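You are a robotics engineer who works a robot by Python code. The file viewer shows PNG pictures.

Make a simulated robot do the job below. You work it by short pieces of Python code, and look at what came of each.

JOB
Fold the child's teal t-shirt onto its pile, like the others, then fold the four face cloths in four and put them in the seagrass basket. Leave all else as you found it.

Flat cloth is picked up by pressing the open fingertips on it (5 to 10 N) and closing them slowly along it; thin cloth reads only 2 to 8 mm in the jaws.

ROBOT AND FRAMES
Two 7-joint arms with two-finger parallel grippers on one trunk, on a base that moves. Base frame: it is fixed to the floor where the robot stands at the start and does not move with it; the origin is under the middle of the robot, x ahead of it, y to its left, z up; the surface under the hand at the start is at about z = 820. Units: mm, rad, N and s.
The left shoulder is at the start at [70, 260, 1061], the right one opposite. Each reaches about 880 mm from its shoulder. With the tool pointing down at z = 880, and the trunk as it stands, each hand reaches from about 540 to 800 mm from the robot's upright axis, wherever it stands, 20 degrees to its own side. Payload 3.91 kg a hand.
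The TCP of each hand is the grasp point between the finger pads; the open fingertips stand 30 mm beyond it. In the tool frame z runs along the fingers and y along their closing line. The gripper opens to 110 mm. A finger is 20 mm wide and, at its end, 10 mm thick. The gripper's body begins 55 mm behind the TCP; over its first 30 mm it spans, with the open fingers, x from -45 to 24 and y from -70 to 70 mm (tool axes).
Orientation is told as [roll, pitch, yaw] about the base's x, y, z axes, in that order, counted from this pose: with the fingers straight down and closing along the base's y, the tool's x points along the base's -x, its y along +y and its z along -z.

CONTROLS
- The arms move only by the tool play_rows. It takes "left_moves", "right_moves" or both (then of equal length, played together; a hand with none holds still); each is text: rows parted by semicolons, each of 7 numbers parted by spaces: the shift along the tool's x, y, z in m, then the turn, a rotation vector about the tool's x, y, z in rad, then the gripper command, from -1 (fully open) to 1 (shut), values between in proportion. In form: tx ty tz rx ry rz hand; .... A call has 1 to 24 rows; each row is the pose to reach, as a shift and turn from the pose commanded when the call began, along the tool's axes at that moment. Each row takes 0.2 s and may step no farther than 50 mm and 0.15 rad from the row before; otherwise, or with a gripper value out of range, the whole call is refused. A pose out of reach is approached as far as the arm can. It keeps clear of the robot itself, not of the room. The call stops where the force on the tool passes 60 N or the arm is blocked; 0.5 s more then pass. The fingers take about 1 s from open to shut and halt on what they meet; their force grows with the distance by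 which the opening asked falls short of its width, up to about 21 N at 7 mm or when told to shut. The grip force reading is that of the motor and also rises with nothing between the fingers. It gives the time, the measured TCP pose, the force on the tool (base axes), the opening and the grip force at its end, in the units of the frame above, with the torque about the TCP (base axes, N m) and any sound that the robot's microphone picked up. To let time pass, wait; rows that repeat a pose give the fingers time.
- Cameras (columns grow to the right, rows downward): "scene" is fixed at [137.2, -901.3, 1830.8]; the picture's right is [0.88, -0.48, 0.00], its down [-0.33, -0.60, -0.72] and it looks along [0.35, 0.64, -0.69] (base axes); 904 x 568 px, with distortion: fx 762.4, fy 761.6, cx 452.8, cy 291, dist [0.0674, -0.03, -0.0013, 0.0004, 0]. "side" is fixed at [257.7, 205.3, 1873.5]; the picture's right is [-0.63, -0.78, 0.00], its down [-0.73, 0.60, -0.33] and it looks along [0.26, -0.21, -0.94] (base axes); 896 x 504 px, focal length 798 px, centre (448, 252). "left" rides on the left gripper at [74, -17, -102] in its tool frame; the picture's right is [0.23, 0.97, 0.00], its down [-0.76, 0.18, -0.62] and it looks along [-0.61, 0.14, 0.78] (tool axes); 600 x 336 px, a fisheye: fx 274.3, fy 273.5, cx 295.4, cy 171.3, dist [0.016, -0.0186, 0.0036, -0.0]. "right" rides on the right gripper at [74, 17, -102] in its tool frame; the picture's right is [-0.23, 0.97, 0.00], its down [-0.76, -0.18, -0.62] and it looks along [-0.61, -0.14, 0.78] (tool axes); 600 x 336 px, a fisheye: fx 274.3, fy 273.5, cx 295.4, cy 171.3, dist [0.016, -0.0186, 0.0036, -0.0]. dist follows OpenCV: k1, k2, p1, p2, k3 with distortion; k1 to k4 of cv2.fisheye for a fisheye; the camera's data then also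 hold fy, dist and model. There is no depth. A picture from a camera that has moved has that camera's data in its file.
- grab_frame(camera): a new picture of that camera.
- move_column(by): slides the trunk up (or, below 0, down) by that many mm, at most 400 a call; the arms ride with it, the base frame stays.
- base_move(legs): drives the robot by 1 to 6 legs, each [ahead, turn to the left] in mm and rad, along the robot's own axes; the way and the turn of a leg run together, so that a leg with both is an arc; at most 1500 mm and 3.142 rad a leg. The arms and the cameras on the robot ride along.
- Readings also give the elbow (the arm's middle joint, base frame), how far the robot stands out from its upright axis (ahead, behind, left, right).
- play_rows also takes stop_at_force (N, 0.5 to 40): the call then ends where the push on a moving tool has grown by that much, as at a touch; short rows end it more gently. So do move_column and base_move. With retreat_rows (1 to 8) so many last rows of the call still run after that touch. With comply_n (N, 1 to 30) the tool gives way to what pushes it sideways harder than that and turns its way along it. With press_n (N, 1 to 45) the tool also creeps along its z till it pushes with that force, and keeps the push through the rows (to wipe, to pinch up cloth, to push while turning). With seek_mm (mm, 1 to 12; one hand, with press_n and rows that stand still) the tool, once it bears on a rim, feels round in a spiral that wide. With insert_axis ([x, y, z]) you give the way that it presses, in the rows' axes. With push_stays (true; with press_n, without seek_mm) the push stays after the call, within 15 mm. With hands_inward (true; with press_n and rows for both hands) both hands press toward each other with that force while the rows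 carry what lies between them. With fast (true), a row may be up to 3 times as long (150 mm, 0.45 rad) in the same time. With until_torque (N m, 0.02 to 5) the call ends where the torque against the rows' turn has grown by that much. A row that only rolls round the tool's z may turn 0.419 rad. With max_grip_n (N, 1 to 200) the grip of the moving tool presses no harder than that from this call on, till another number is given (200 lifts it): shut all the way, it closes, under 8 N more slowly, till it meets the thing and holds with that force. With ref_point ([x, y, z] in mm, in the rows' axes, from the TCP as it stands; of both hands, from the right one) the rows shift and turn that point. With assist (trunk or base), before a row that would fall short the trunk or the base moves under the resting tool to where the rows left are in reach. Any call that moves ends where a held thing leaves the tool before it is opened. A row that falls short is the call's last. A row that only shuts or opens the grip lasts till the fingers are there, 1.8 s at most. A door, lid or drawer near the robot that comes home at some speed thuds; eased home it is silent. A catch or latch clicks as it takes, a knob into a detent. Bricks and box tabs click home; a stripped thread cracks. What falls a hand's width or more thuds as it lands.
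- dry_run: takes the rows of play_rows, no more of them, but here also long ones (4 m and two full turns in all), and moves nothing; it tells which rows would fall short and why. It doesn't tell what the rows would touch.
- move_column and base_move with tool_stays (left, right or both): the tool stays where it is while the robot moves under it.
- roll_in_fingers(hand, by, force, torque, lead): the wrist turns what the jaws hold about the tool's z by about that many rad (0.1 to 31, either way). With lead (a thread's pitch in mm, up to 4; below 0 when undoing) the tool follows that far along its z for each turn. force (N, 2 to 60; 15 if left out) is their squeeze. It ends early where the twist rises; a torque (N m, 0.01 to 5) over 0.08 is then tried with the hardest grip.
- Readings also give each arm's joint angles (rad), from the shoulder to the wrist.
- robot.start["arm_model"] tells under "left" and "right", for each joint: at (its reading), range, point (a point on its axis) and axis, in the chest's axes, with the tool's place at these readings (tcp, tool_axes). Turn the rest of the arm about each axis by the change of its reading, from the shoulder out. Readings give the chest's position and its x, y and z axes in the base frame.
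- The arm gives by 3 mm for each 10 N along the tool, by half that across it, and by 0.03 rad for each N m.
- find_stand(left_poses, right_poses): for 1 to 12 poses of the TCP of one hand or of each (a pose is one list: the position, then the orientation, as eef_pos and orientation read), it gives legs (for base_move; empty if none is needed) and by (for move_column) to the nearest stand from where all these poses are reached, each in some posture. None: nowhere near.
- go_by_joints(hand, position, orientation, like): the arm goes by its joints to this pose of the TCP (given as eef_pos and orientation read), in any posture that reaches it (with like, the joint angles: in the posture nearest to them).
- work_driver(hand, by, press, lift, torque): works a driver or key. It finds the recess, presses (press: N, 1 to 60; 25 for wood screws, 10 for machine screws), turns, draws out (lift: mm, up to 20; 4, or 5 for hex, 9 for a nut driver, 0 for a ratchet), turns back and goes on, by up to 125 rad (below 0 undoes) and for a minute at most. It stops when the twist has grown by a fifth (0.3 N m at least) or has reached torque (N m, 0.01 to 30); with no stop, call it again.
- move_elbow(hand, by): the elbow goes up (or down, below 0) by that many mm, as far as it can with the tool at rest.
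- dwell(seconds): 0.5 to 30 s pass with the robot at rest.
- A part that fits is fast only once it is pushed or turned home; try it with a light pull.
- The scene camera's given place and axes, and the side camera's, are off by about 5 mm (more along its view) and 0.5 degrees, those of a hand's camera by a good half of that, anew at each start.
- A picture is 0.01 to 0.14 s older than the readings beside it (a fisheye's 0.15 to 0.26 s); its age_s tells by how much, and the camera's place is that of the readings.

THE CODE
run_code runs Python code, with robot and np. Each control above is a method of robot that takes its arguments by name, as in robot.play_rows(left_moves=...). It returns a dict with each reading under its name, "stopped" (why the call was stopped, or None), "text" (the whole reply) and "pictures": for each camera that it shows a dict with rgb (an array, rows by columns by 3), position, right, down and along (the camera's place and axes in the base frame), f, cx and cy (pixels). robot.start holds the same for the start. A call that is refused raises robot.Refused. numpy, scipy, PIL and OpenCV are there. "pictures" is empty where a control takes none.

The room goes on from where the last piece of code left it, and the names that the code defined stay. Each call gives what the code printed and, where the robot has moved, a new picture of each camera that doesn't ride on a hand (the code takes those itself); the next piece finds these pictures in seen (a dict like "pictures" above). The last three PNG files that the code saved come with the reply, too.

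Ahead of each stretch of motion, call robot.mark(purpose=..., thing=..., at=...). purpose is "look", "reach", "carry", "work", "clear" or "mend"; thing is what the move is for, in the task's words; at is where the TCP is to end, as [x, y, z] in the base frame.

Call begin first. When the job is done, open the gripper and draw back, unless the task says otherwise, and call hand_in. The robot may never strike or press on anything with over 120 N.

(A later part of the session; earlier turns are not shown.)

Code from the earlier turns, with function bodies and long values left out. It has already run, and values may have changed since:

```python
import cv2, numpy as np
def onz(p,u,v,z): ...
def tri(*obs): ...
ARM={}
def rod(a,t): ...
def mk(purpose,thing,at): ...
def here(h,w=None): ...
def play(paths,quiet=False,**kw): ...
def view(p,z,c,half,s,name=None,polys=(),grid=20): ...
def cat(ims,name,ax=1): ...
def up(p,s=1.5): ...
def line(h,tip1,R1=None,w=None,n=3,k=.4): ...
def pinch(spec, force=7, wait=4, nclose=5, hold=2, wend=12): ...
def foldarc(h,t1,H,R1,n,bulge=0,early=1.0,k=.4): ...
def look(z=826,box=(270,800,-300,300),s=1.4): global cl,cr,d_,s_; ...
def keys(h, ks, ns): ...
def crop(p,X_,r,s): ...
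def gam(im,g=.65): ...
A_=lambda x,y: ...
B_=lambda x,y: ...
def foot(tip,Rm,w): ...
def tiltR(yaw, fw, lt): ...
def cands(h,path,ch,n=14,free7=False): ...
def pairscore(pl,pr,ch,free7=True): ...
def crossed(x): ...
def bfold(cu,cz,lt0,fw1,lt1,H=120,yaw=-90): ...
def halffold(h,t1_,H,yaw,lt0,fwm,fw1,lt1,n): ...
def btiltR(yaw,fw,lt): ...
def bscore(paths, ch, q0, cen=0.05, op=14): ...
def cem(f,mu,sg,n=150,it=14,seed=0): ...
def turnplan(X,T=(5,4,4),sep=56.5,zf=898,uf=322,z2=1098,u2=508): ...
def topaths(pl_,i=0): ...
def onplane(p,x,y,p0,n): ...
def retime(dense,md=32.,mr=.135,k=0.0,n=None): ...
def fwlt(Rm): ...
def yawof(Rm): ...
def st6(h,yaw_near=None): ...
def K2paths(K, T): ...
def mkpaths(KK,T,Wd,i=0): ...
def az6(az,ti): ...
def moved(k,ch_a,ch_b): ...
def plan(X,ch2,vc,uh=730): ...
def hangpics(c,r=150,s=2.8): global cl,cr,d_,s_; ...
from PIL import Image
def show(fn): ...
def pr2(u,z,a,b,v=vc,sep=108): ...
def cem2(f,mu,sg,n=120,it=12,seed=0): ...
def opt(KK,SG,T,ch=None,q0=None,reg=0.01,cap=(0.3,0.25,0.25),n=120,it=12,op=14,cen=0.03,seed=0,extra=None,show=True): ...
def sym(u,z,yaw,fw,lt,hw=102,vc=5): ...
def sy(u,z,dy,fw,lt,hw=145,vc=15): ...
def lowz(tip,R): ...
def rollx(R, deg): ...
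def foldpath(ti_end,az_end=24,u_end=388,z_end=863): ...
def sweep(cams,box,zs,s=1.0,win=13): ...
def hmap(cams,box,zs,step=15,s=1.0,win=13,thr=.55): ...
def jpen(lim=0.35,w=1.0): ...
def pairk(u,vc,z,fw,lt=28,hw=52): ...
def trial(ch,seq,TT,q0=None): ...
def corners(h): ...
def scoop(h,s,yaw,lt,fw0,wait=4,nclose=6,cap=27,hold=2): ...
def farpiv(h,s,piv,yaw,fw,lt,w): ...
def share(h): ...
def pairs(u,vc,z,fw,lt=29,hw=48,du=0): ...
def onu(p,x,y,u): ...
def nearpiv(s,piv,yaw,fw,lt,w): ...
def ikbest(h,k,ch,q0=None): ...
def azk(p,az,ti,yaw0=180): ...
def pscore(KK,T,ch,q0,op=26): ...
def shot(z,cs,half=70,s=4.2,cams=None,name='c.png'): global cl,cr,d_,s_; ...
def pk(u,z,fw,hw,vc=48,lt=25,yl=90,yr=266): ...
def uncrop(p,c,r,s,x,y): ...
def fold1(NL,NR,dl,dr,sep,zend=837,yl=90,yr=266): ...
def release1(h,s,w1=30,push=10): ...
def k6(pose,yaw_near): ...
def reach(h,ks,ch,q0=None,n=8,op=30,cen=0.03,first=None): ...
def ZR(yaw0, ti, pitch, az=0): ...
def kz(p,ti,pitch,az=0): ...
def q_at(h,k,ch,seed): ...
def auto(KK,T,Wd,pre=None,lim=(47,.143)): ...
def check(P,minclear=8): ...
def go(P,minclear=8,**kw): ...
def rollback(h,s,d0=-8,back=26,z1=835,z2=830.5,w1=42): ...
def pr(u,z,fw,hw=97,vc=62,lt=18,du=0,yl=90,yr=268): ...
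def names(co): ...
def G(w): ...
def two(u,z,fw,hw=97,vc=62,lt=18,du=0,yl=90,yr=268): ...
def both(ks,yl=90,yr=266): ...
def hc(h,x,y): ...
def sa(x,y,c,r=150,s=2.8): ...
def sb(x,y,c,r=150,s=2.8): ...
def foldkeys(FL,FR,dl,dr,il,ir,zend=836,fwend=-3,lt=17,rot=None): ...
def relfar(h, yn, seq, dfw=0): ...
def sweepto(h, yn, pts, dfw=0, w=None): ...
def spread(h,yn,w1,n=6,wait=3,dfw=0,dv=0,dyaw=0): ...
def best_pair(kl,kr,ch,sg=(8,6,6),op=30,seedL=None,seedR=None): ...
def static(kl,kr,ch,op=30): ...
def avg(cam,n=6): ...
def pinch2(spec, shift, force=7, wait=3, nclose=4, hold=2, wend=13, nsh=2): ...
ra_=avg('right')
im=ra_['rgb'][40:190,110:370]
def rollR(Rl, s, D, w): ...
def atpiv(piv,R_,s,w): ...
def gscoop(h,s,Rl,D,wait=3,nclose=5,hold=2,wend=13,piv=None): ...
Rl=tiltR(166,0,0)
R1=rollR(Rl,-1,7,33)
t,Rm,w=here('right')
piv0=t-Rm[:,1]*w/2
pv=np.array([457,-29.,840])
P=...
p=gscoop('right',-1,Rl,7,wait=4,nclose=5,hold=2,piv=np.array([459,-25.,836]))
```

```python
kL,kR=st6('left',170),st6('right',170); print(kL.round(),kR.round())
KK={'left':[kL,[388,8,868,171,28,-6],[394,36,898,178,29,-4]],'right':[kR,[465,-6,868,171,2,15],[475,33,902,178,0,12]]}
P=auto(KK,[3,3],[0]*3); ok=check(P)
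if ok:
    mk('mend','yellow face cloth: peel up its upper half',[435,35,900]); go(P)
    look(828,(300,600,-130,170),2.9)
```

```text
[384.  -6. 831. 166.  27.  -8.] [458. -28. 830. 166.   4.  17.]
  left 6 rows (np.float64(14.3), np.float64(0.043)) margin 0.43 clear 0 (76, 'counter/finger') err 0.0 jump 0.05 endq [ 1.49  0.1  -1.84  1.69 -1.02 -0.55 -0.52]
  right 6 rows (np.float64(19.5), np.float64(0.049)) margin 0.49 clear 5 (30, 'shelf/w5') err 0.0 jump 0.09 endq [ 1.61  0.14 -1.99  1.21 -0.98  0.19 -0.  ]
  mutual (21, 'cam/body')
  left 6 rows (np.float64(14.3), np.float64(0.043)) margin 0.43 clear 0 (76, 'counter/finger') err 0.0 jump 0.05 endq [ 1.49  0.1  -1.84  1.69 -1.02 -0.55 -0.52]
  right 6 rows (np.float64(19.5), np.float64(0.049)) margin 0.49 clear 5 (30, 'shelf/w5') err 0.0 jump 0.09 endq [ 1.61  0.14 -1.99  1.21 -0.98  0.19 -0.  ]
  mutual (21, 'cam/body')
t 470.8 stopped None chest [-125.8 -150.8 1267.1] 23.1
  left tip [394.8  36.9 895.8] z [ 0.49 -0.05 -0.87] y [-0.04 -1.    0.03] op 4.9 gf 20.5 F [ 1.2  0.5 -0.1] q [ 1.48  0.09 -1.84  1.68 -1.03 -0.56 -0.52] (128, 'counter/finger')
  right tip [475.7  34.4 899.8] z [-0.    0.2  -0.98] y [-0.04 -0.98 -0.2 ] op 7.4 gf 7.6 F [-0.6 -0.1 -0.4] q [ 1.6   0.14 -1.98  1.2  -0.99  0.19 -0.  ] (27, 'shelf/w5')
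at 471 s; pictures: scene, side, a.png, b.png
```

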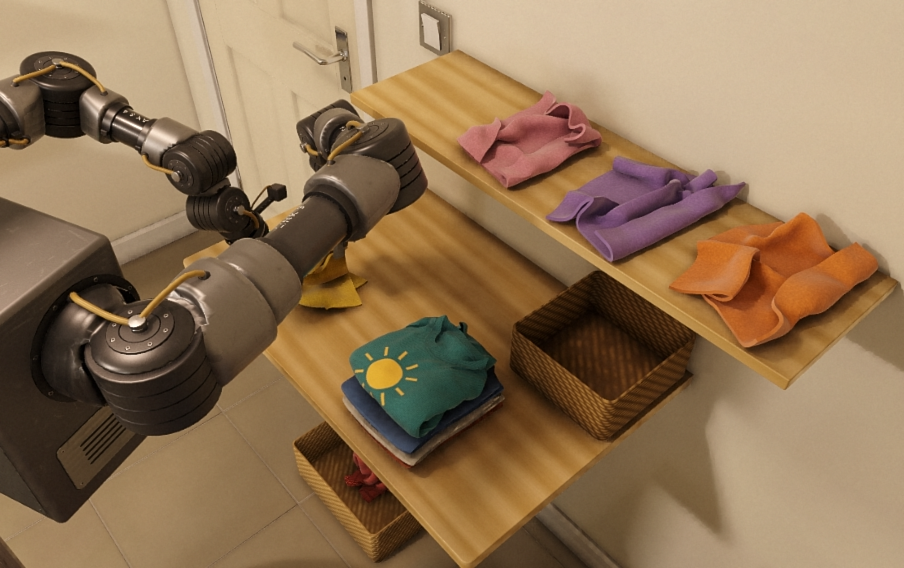

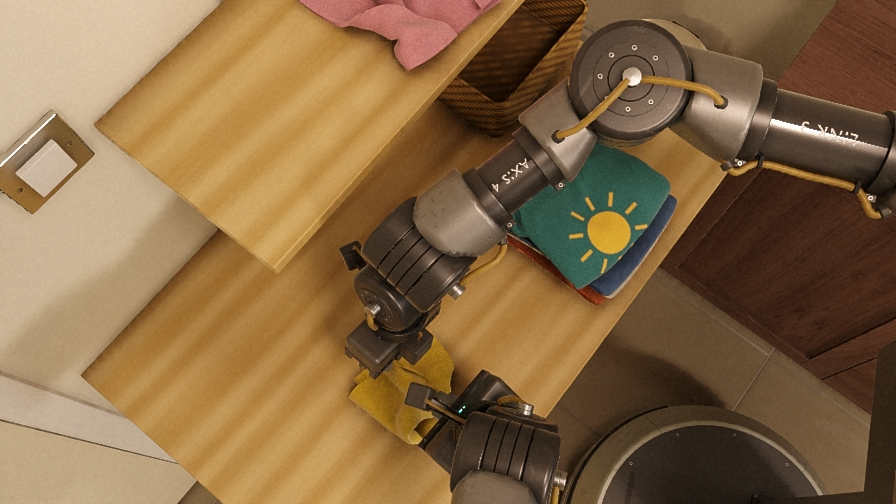

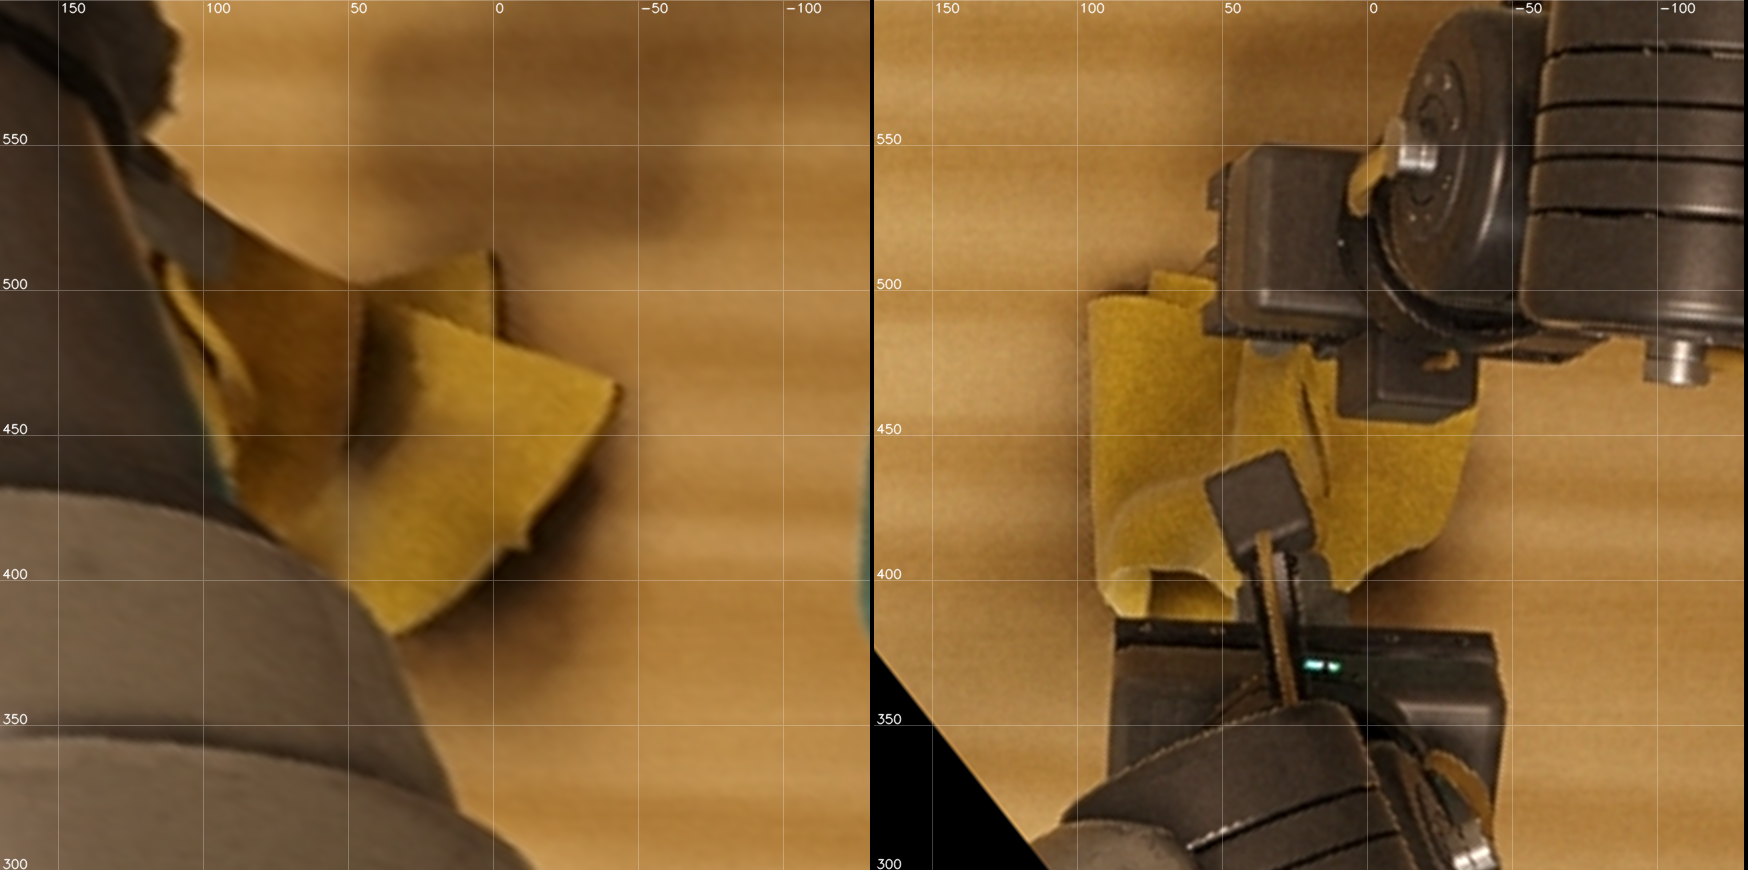

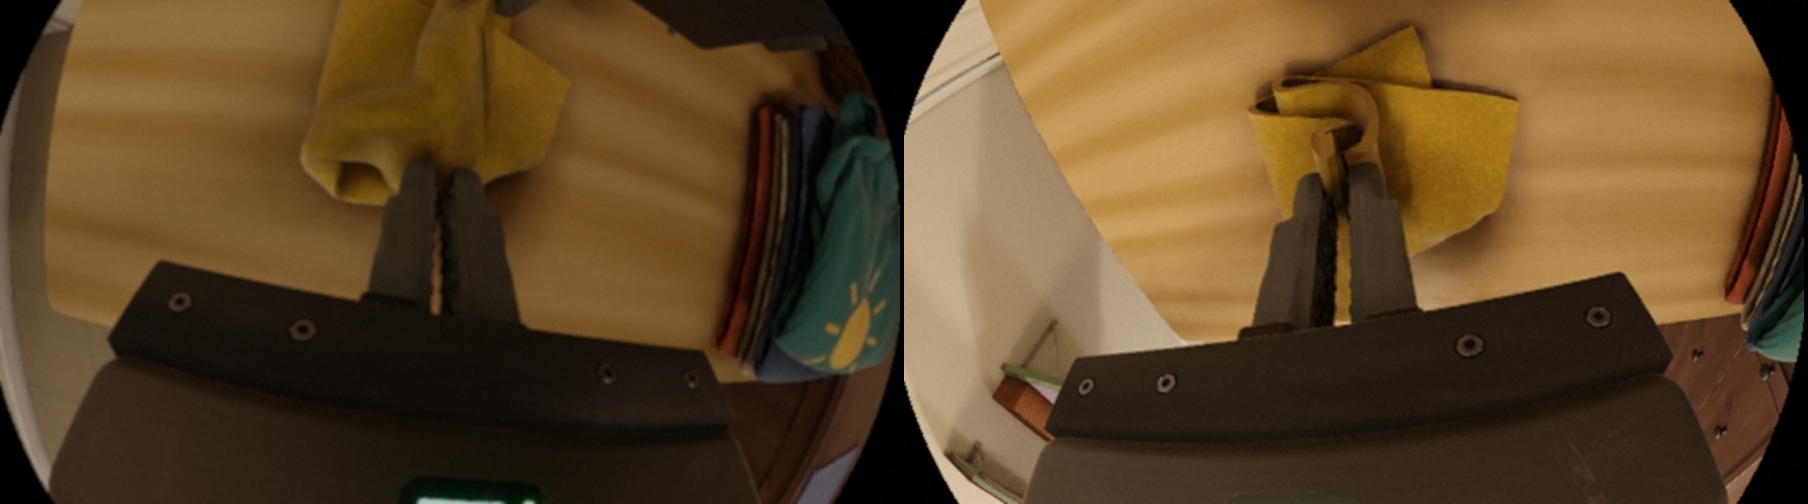

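```python
def duo(u,v,z,fl,fr,ll=-3,lr=8,sep=82,yaw=180,dz=3): return [u-sep/2,v,z,yaw,fl,ll],[u+sep/2,v,z+dz,yaw,fr,lr]
ks=[duo(410,55,965,31,5),duo(385,66,1046,36,12),duo(385,36,1035,36,12),duo(385,-12,990,33,9),duo(385,-58,925,30,5),duo(385,-15,897,30,4),duo(385,32,850,29,3,ll=-8,lr=0)]
KK=both(ks,180,180); SG={h:[[0]*6]+[[0,0,0,3,4,6]]*7 for h in ARM}
T=[3,4,2,3,4,3,4]
K1,Q1=opt(KK,SG,T,n=100,it=10)
```

```text
score -0.005 [[0.49 0.76 0.59 0.3  0.26]]
left [[395, 37, 896, 178, 29, -3], [369, 55, 965, 181, 36, -7], [344, 66, 1046, 181, 42, -7], [344, 36, 1035, 181, 42, -7], [344, -12, 990, 180, 34, -11], [344, -58, 925, 178, 33, -10], [344, -15, 897, 180, 32, 0], [344, 32, 850, 180, 32, -10]] endq [ 1.44  0.18 -2.02  1.85 -0.73 -0.7  -0.52]
right [[476, 34, 900, 178, 0, 12], [451, 55, 968, 179, 5, 15], [426, 66, 1049, 181, 10, 14], [426, 36, 1038, 178, 11, 11], [426, -12, 993, 179, 5, 11], [426, -58, 928, 178, 5, 14], [426, -15, 900, 179, 0, 10], [426, 32, 853, 181, 3, 1]] endq [ 1.57 -0.03 -2.1   1.21 -1.07  0.13  0.09]
at 471 s; pictures: none, as the robot has not moved
```

```python
KA={h:K1[h][:3].copy() for h in K1}
P=auto(KA,[4,5],[0]*3); mk('mend','yellow face cloth: let the strip hang straight',[385,66,1047]); go(P)
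hangpics((385,66,920),r=130,s=3.2)
```

```text
left 9 rows (np.float64(19.7), np.float64(0.043)) margin 0.29 clear 0 (144, 'counter/finger') err 0.0 jump 0.08 endq [ 1.77  0.26 -1.77  2.2  -1.18 -0.64 -0.08]
  right 9 rows (np.float64(19.5), np.float64(0.032)) margin 0.33 clear 5 (31, 'shelf/cam') err 0.0 jump 0.07 endq [ 1.89  0.12 -1.86  1.55 -1.14  0.09  0.28]
  mutual (25, 'cam/body')
t 473.0 stopped None chest [-125.9 -151.4 1267.1] 23.1
  left tip [ 343.9   65.8 1046.1] z [ 0.66 -0.09 -0.75] y [-0.02 -0.99  0.11] op 4.8 gf 21.5 F [ 0.6  0.3 -0.2] q [ 1.75  0.27 -1.73  2.2  -1.22 -0.63 -0.08] (223, 'shelf/cam')
  right tip [ 425.4   64.6 1048.5] z [ 0.17  0.24 -0.96] y [ 0.03 -0.97 -0.23] op 7.4 gf 7.3 F [-0.3 -0.1 -0.4] q [ 1.88  0.13 -1.84  1.56 -1.16  0.07  0.28] (51, 'shelf/cam')
at 474 s; pictures: scene, side, a.png, b.png
```

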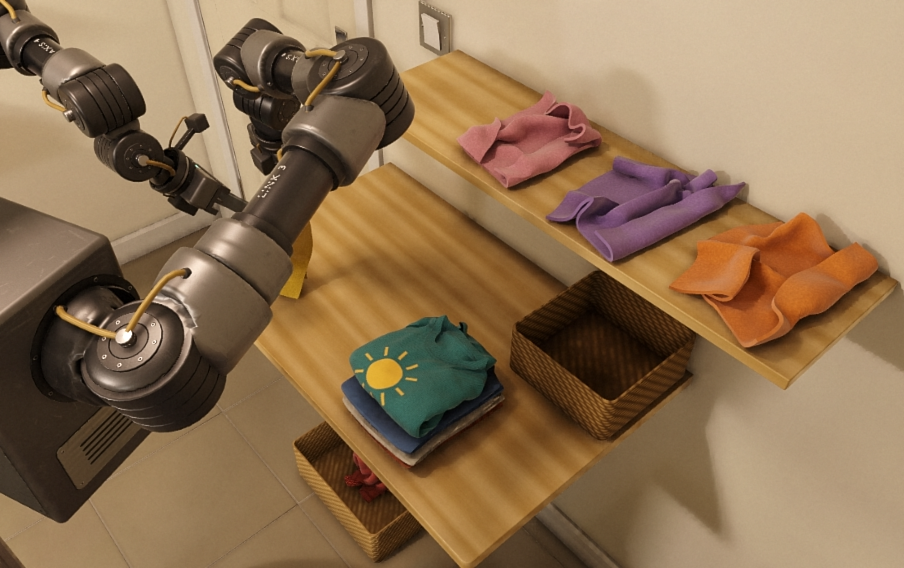

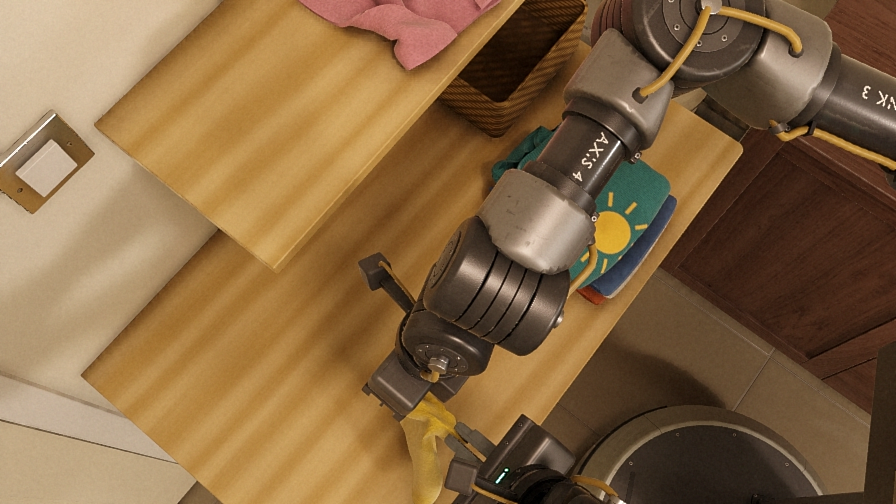

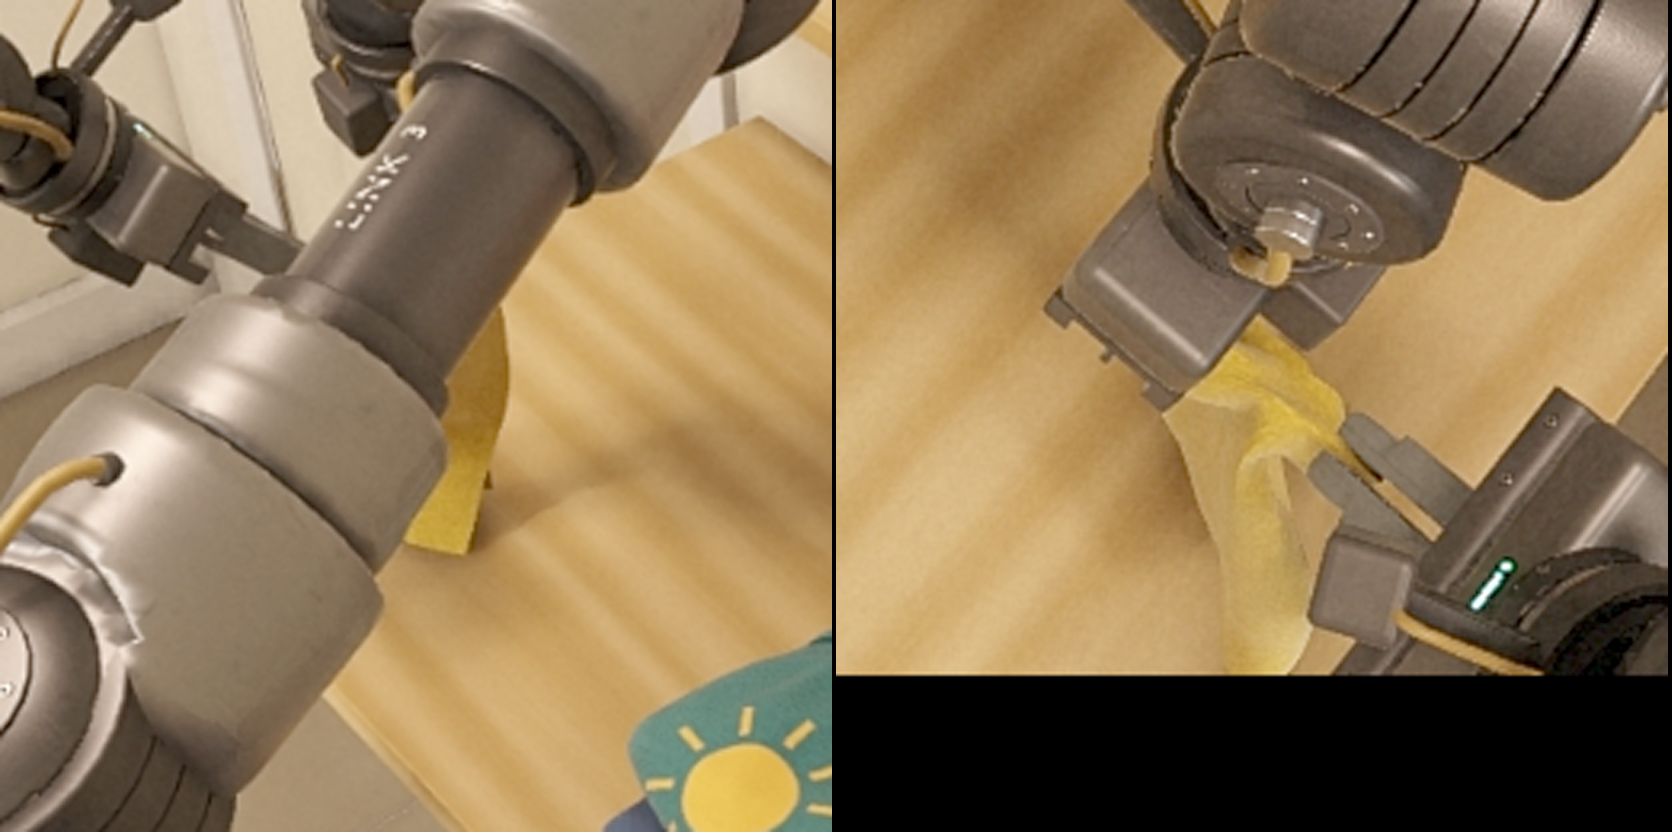

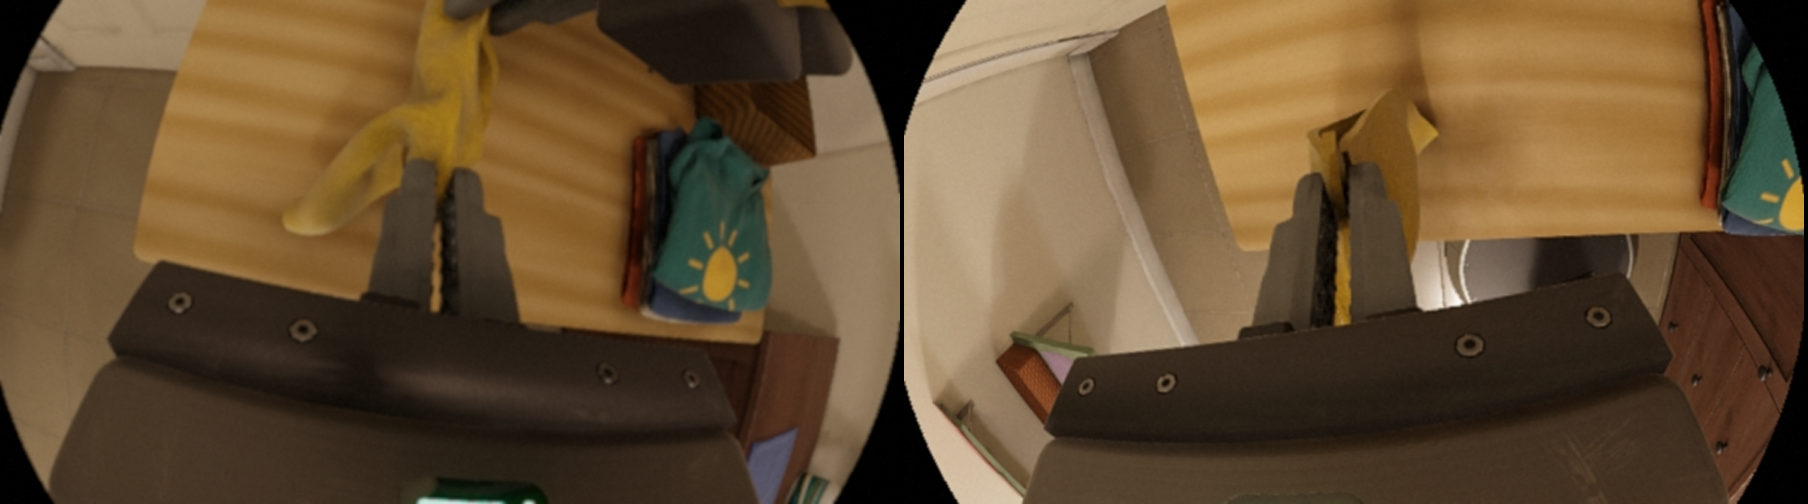

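```python
s_,d_,cl,cr=avg('scene',3),avg('side',3),avg('left',3),avg('right',3)
def zoom(p,x0,x1,y0,y1,s,g=.7): return gam(cv2.resize(p['rgb'][y0:y1,x0:x1],None,fx=s,fy=s,interpolation=cv2.INTER_CUBIC),g)
cat([zoom(cl,170,370,0,180,4.5),zoom(cr,230,400,30,210,4.5)],'b.png')
cat([zoom(s_,250,340,190,320,6),zoom(d_,370,500,374,504,6)],'a.png')
```

```text
at 474 s; pictures: b.png, a.png
```

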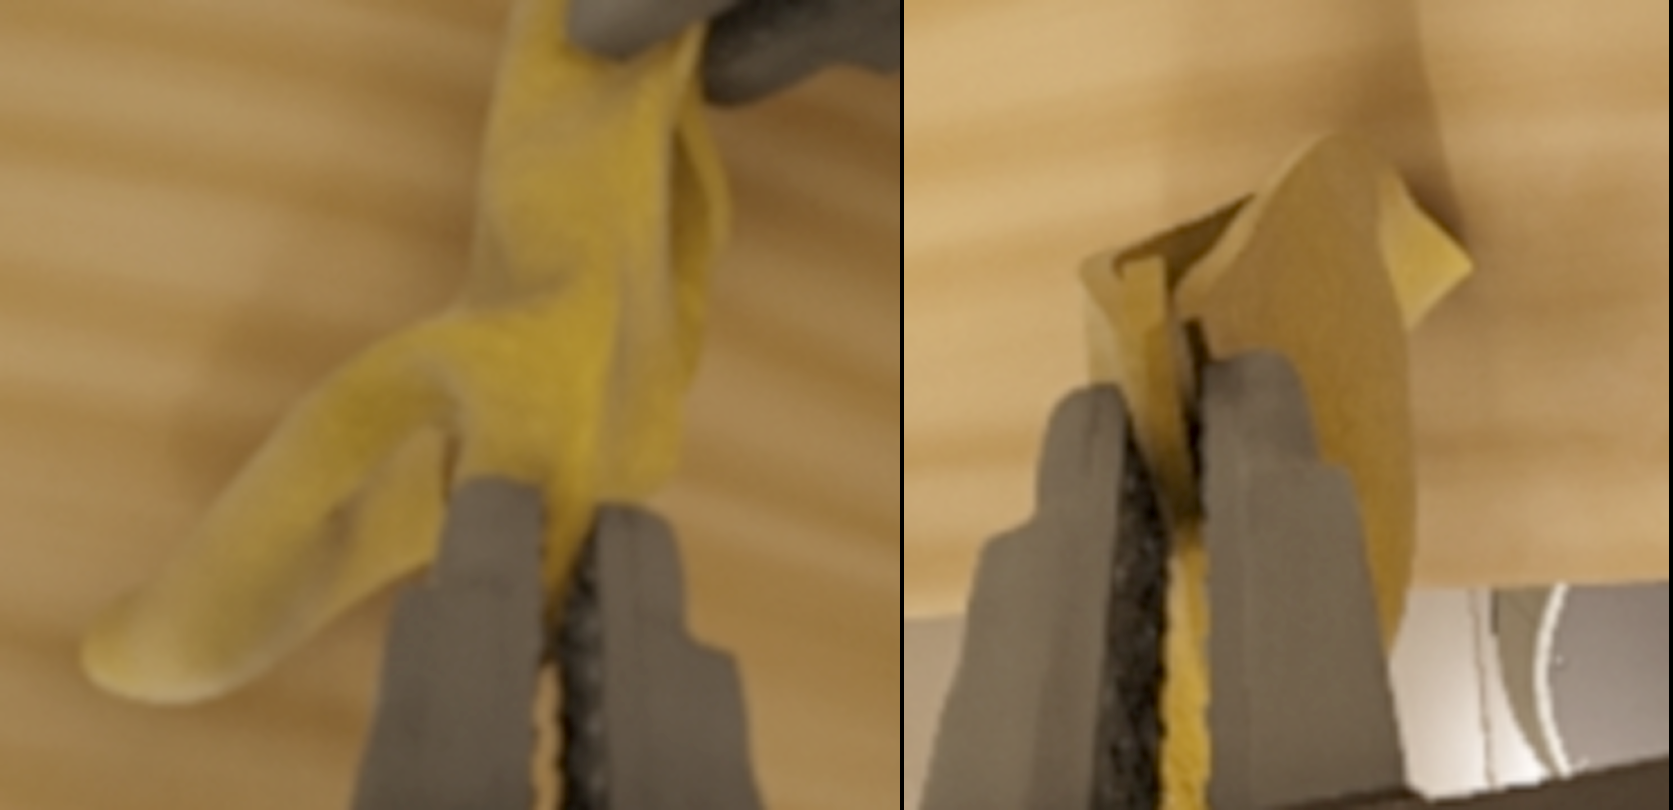

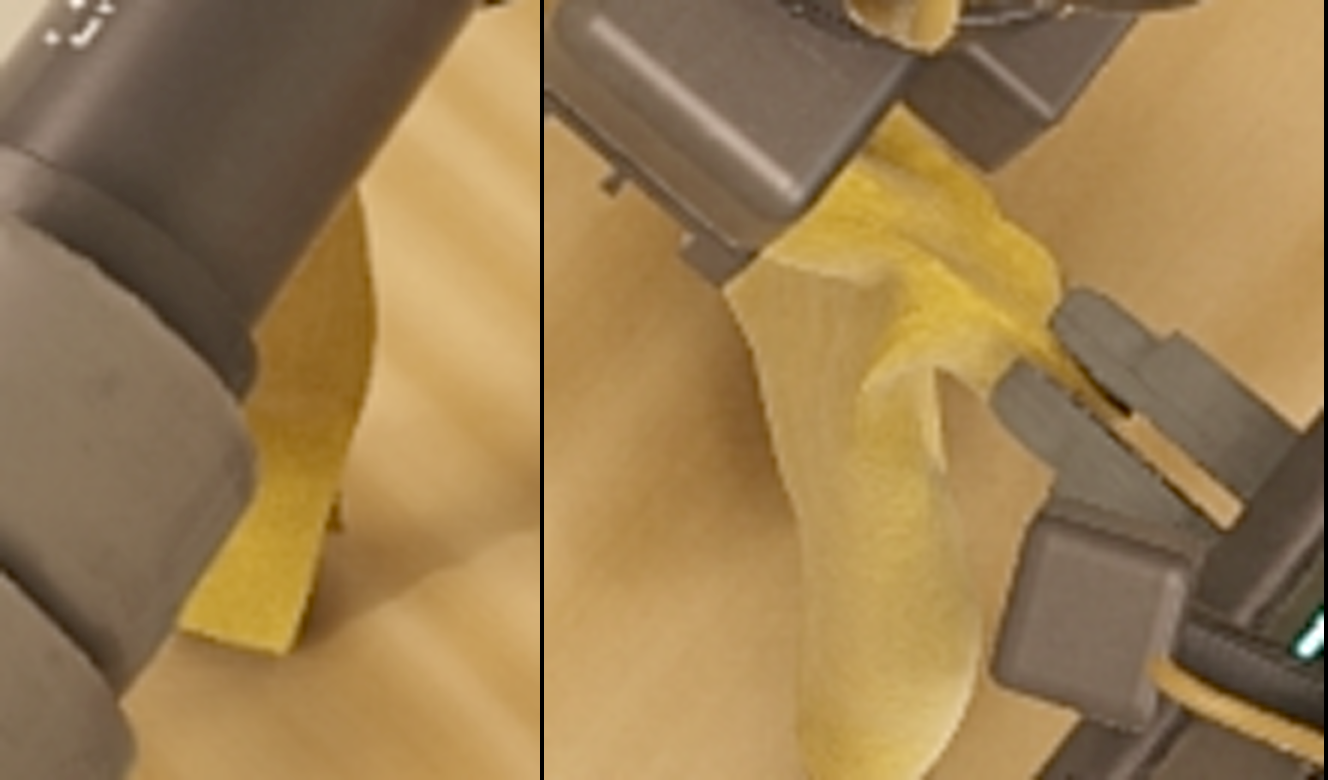

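```python
print(tri((s_,250+290/6,190+655/6),(cr,230+(1470-904)/4.5,30+265/4.5)))
print(onz(cl,170+85/4.5,660/4.5,825),onz(cl,170+85/4.5,660/4.5,850), onz(cl,170+430/4.5,565/4.5,825))
print(tri((cl,170+130/4.5,690/4.5),(d_,370+(870-544)/6,374+800/6)))
print(tri((cl,170+440/4.5,350/4.5),(d_,370+(900-544)/6,374+370/6)))
print(onz(s_,250+340/6,190+530/6,825))
```

```text
(array([390.2,  51.9, 820.2]), [0.3, 0.3])
[339.68 151.21 825.  ] [337.81 147.62 850.  ] [386.52  54.47 825.  ]
(array([334.3, 140.4, 786.9]), [1.2, 1.2])
(array([ 363.2,   85.9, 1061.3]), [0.4, 0.4])
[431.55  84.82 825.  ]
at 474 s; pictures: none, as the robot has not moved
```

```python
kL,kR=st6('left',180),st6('right',180)
for fl,fr,ul in((24,0,328),(22,-2,325),(26,2,330)):
    KK={'left':[kL,[ul,62,1056,181,fl,-8]],'right':[kR,[ul+89,62,1056,181,fr,12]]}
    P=auto(KK,[5],[0,0]); print(fl,fr,check(P))
```

```text
left 5 rows (np.float64(3.6), np.float64(0.06)) margin 0.26 clear 4 (192, 'shelf/cam') err 0.0 jump 0.09 endq [ 1.85  0.26 -1.71  2.05 -1.19 -0.18 -0.16]
  right 5 rows (np.float64(1.9), np.float64(0.035)) margin 0.31 clear 4 (34, 'shelf/cam') err 0.0 jump 0.05 endq [ 1.89  0.12 -1.86  1.43 -1.15  0.31  0.19]
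  mutual (18, 'cam/body')
24 0 True
  left 5 rows (np.float64(3.9), np.float64(0.067)) margin 0.25 clear 4 (189, 'shelf/cam') err 0.0 jump 0.1 endq [ 1.85  0.26 -1.71  2.04 -1.19 -0.14 -0.17]
  right 5 rows (np.float64(2.1), np.float64(0.042)) margin 0.31 clear 4 (32, 'shelf/cam') err 0.0 jump 0.06 endq [ 1.88  0.12 -1.86  1.42 -1.15  0.34  0.18]
  mutual (16, 'cam/body')
22 -2 True
  left 5 rows (np.float64(3.4), np.float64(0.053)) margin 0.26 clear 4 (195, 'shelf/cam') err 0.0 jump 0.08 endq [ 1.84  0.27 -1.71  2.07 -1.18 -0.23 -0.15]
  right 5 rows (np.float64(1.8), np.float64(0.029)) margin 0.31 clear 4 (37, 'shelf/cam') err 0.0 jump 0.04 endq [ 1.89  0.12 -1.86  1.46 -1.15  0.27  0.21]
  mutual (20, 'cam/body')
26 2 True
at 474 s; pictures: none, as the robot has not moved
```

```python
KK={'left':[kL,[330,62,1057,181,23,-8]],'right':[kR,[417,62,1057,181,-2,12]]}
P=auto(KK,[5],[0,0]); mk('mend','yellow face cloth: let the strip untwist',[373,62,1057]); go(P)
```

```text
left 5 rows (np.float64(3.6), np.float64(0.064)) margin 0.26 clear 4 (187, 'shelf/cam') err 0.0 jump 0.1 endq [ 1.85  0.26 -1.71  2.03 -1.19 -0.16 -0.18]
  right 5 rows (np.float64(2.0), np.float64(0.042)) margin 0.31 clear 4 (29, 'shelf/cam') err 0.0 jump 0.06 endq [ 1.88  0.12 -1.86  1.4  -1.15  0.35  0.17]
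  mutual (17, 'cam/body')
t 475.5 stopped None chest [-125.6 -151.3 1267.1] 23.1
  left tip [ 330.6   62.6 1056.8] z [ 0.39 -0.13 -0.91] y [-0.01 -0.99  0.14] op 4.8 gf 20.8 F [3.5 0.3 0.2] q [ 1.8   0.26 -1.65  2.03 -1.24 -0.17 -0.19] (187, 'shelf/cam')
  right tip [ 416.8   62.8 1057.1] z [-0.04  0.21 -0.98] y [ 0.02 -0.98 -0.21] op 7.4 gf 7.8 F [-3.  -0.  -0.6] q [ 1.86  0.12 -1.82  1.4  -1.18  0.33  0.15] (29, 'shelf/cam')
at 476 s; pictures: scene, side
```

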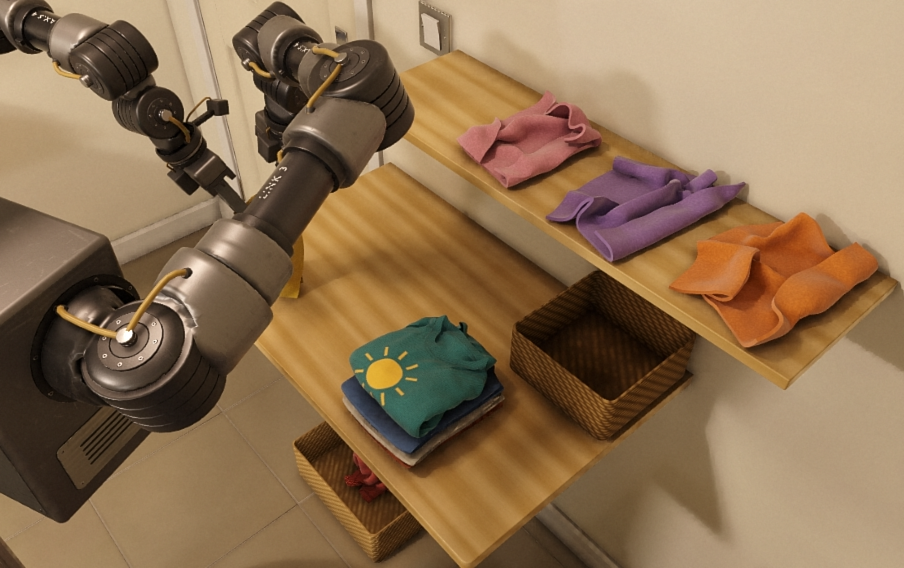

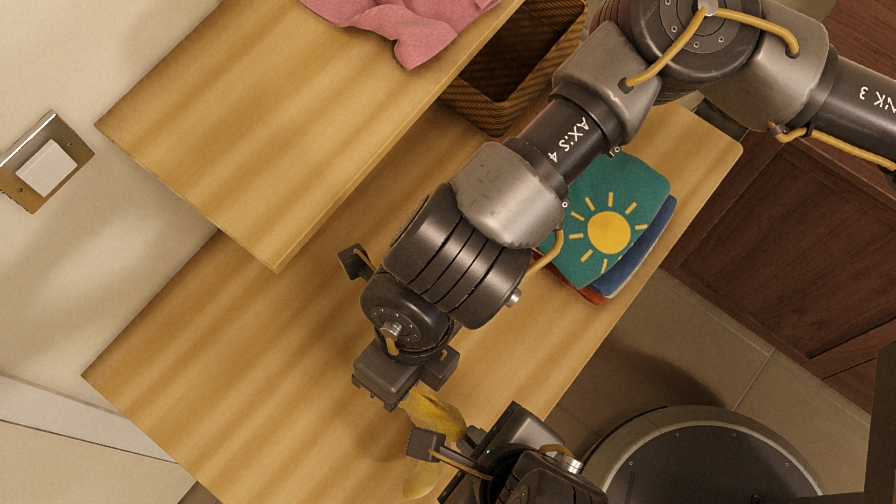

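```python
hangpics((375,62,920),r=130,s=3.2)
```

```text
at 477 s; pictures: a.png, b.png
```

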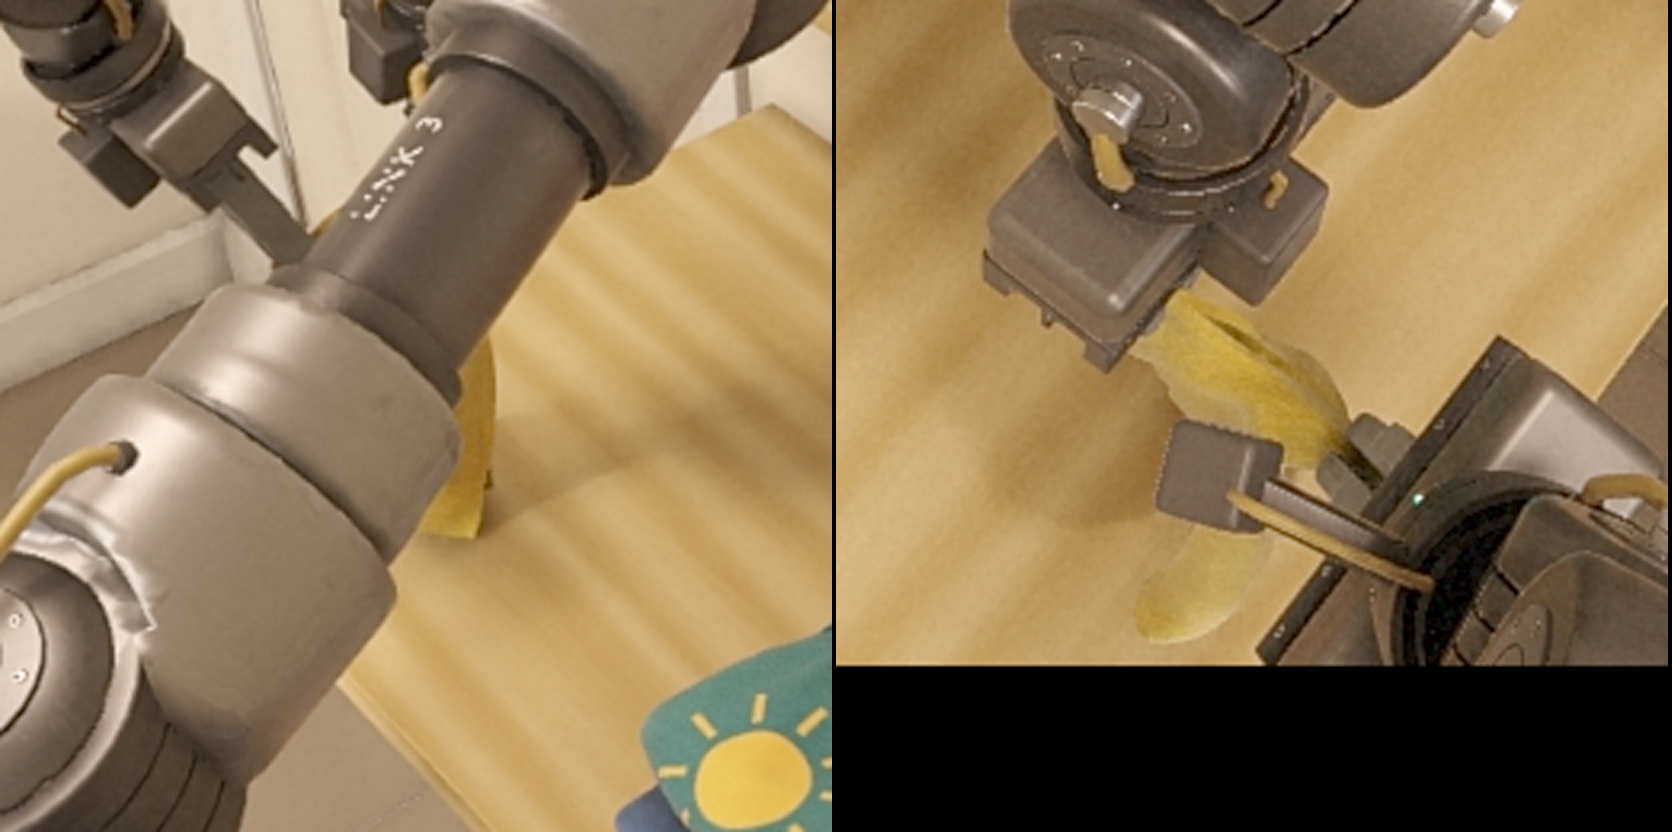

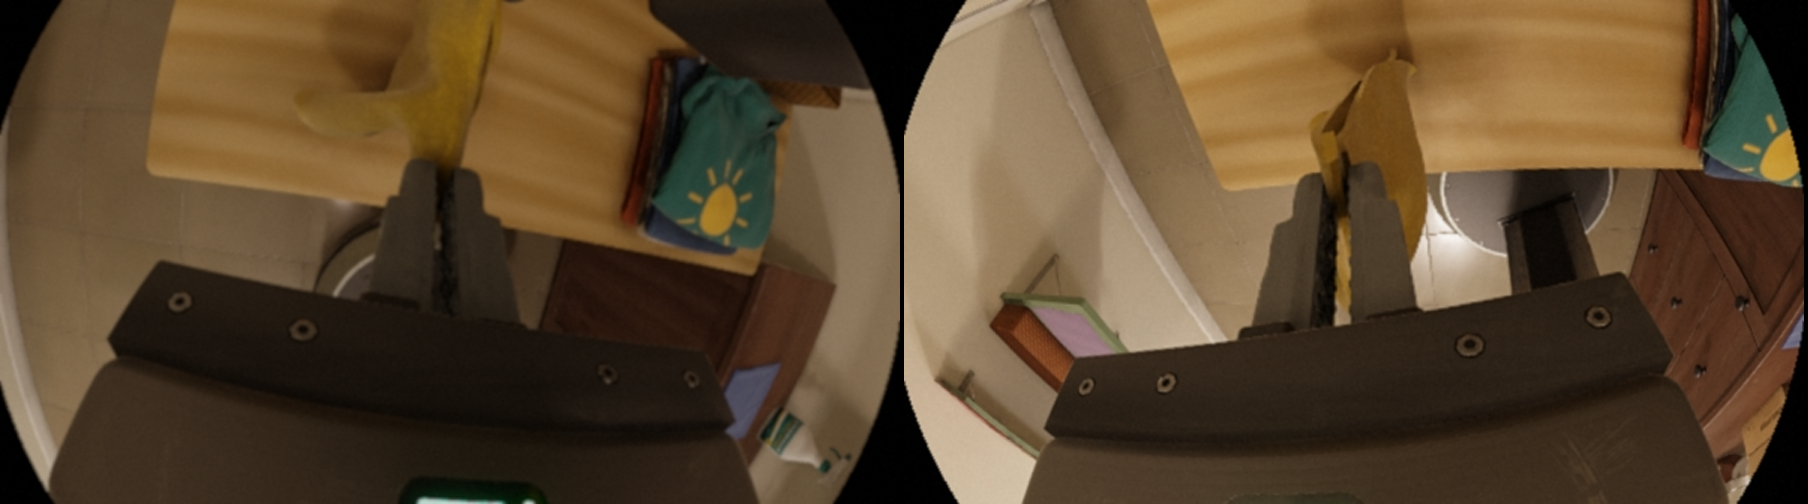

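```python
kL,kR=st6('left',180),st6('right',180)
def duo(u,v,z,fl=24,fr=-1,ll=-6,lr=11,sep=83,yaw=180,dz=0): return [u-sep/2,v,z,yaw,fl,ll],[u+sep/2,v,z+dz,yaw,fr,lr]
ks=[duo(374,25,1038),duo(376,-25,988),duo(380,-78,930,ll=-4)]
P=auto(both(ks,180,180),[3,4,5],[0]*4); ok=check(P)
if ok:
    mk('mend','yellow face cloth: lay the lower half of the strip',[380,-78,930]); go(P)
    look(828,(280,580,-130,170),2.9)
```

```text
left 12 rows (np.float64(18.7), np.float64(0.021)) margin 0.19 clear 11 (98, 'pile/body') err 0.0 jump 0.05 endq [ 1.66 -0.21 -1.91  1.76 -1.13 -0.4  -0.02]
  right 12 rows (np.float64(18.7), np.float64(0.017)) margin 0.29 clear 0 (30, 'shelf/cam') err 0.0 jump 0.05 endq [ 1.71  0.45 -1.98  1.78 -1.01  0.04  0.15]
  mutual (15, 'cam/body')
  left 12 rows (np.float64(18.7), np.float64(0.021)) margin 0.19 clear 11 (98, 'pile/body') err 0.0 jump 0.05 endq [ 1.66 -0.21 -1.91  1.76 -1.13 -0.4  -0.02]
  right 12 rows (np.float64(18.7), np.float64(0.017)) margin 0.29 clear 0 (30, 'shelf/cam') err 0.0 jump 0.05 endq [ 1.71  0.45 -1.98  1.78 -1.01  0.04  0.15]
  mutual (15, 'cam/body')
t 479.8 stopped None chest [-125.9 -151.  1265.3] 23.1
  left tip [337.4 -78.6 930.7] z [ 0.4  -0.07 -0.91] y [-0.02 -1.    0.07] op 4.7 gf 20.9 F [0.7 0.4 0.3] q [ 1.64 -0.2  -1.87  1.77 -1.17 -0.4  -0.04] (99, 'pile/body')
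  right tip [421.2 -79.3 929.7] z [-0.02  0.19 -0.98] y [-0.   -0.98 -0.19] op 7.4 gf 7.6 F [-0.4 -0.   0. ] q [ 1.68  0.47 -1.92  1.77 -1.06  0.03  0.13] (71, 'shelf/w5')
at 480 s; pictures: scene, side, a.png, b.png
```

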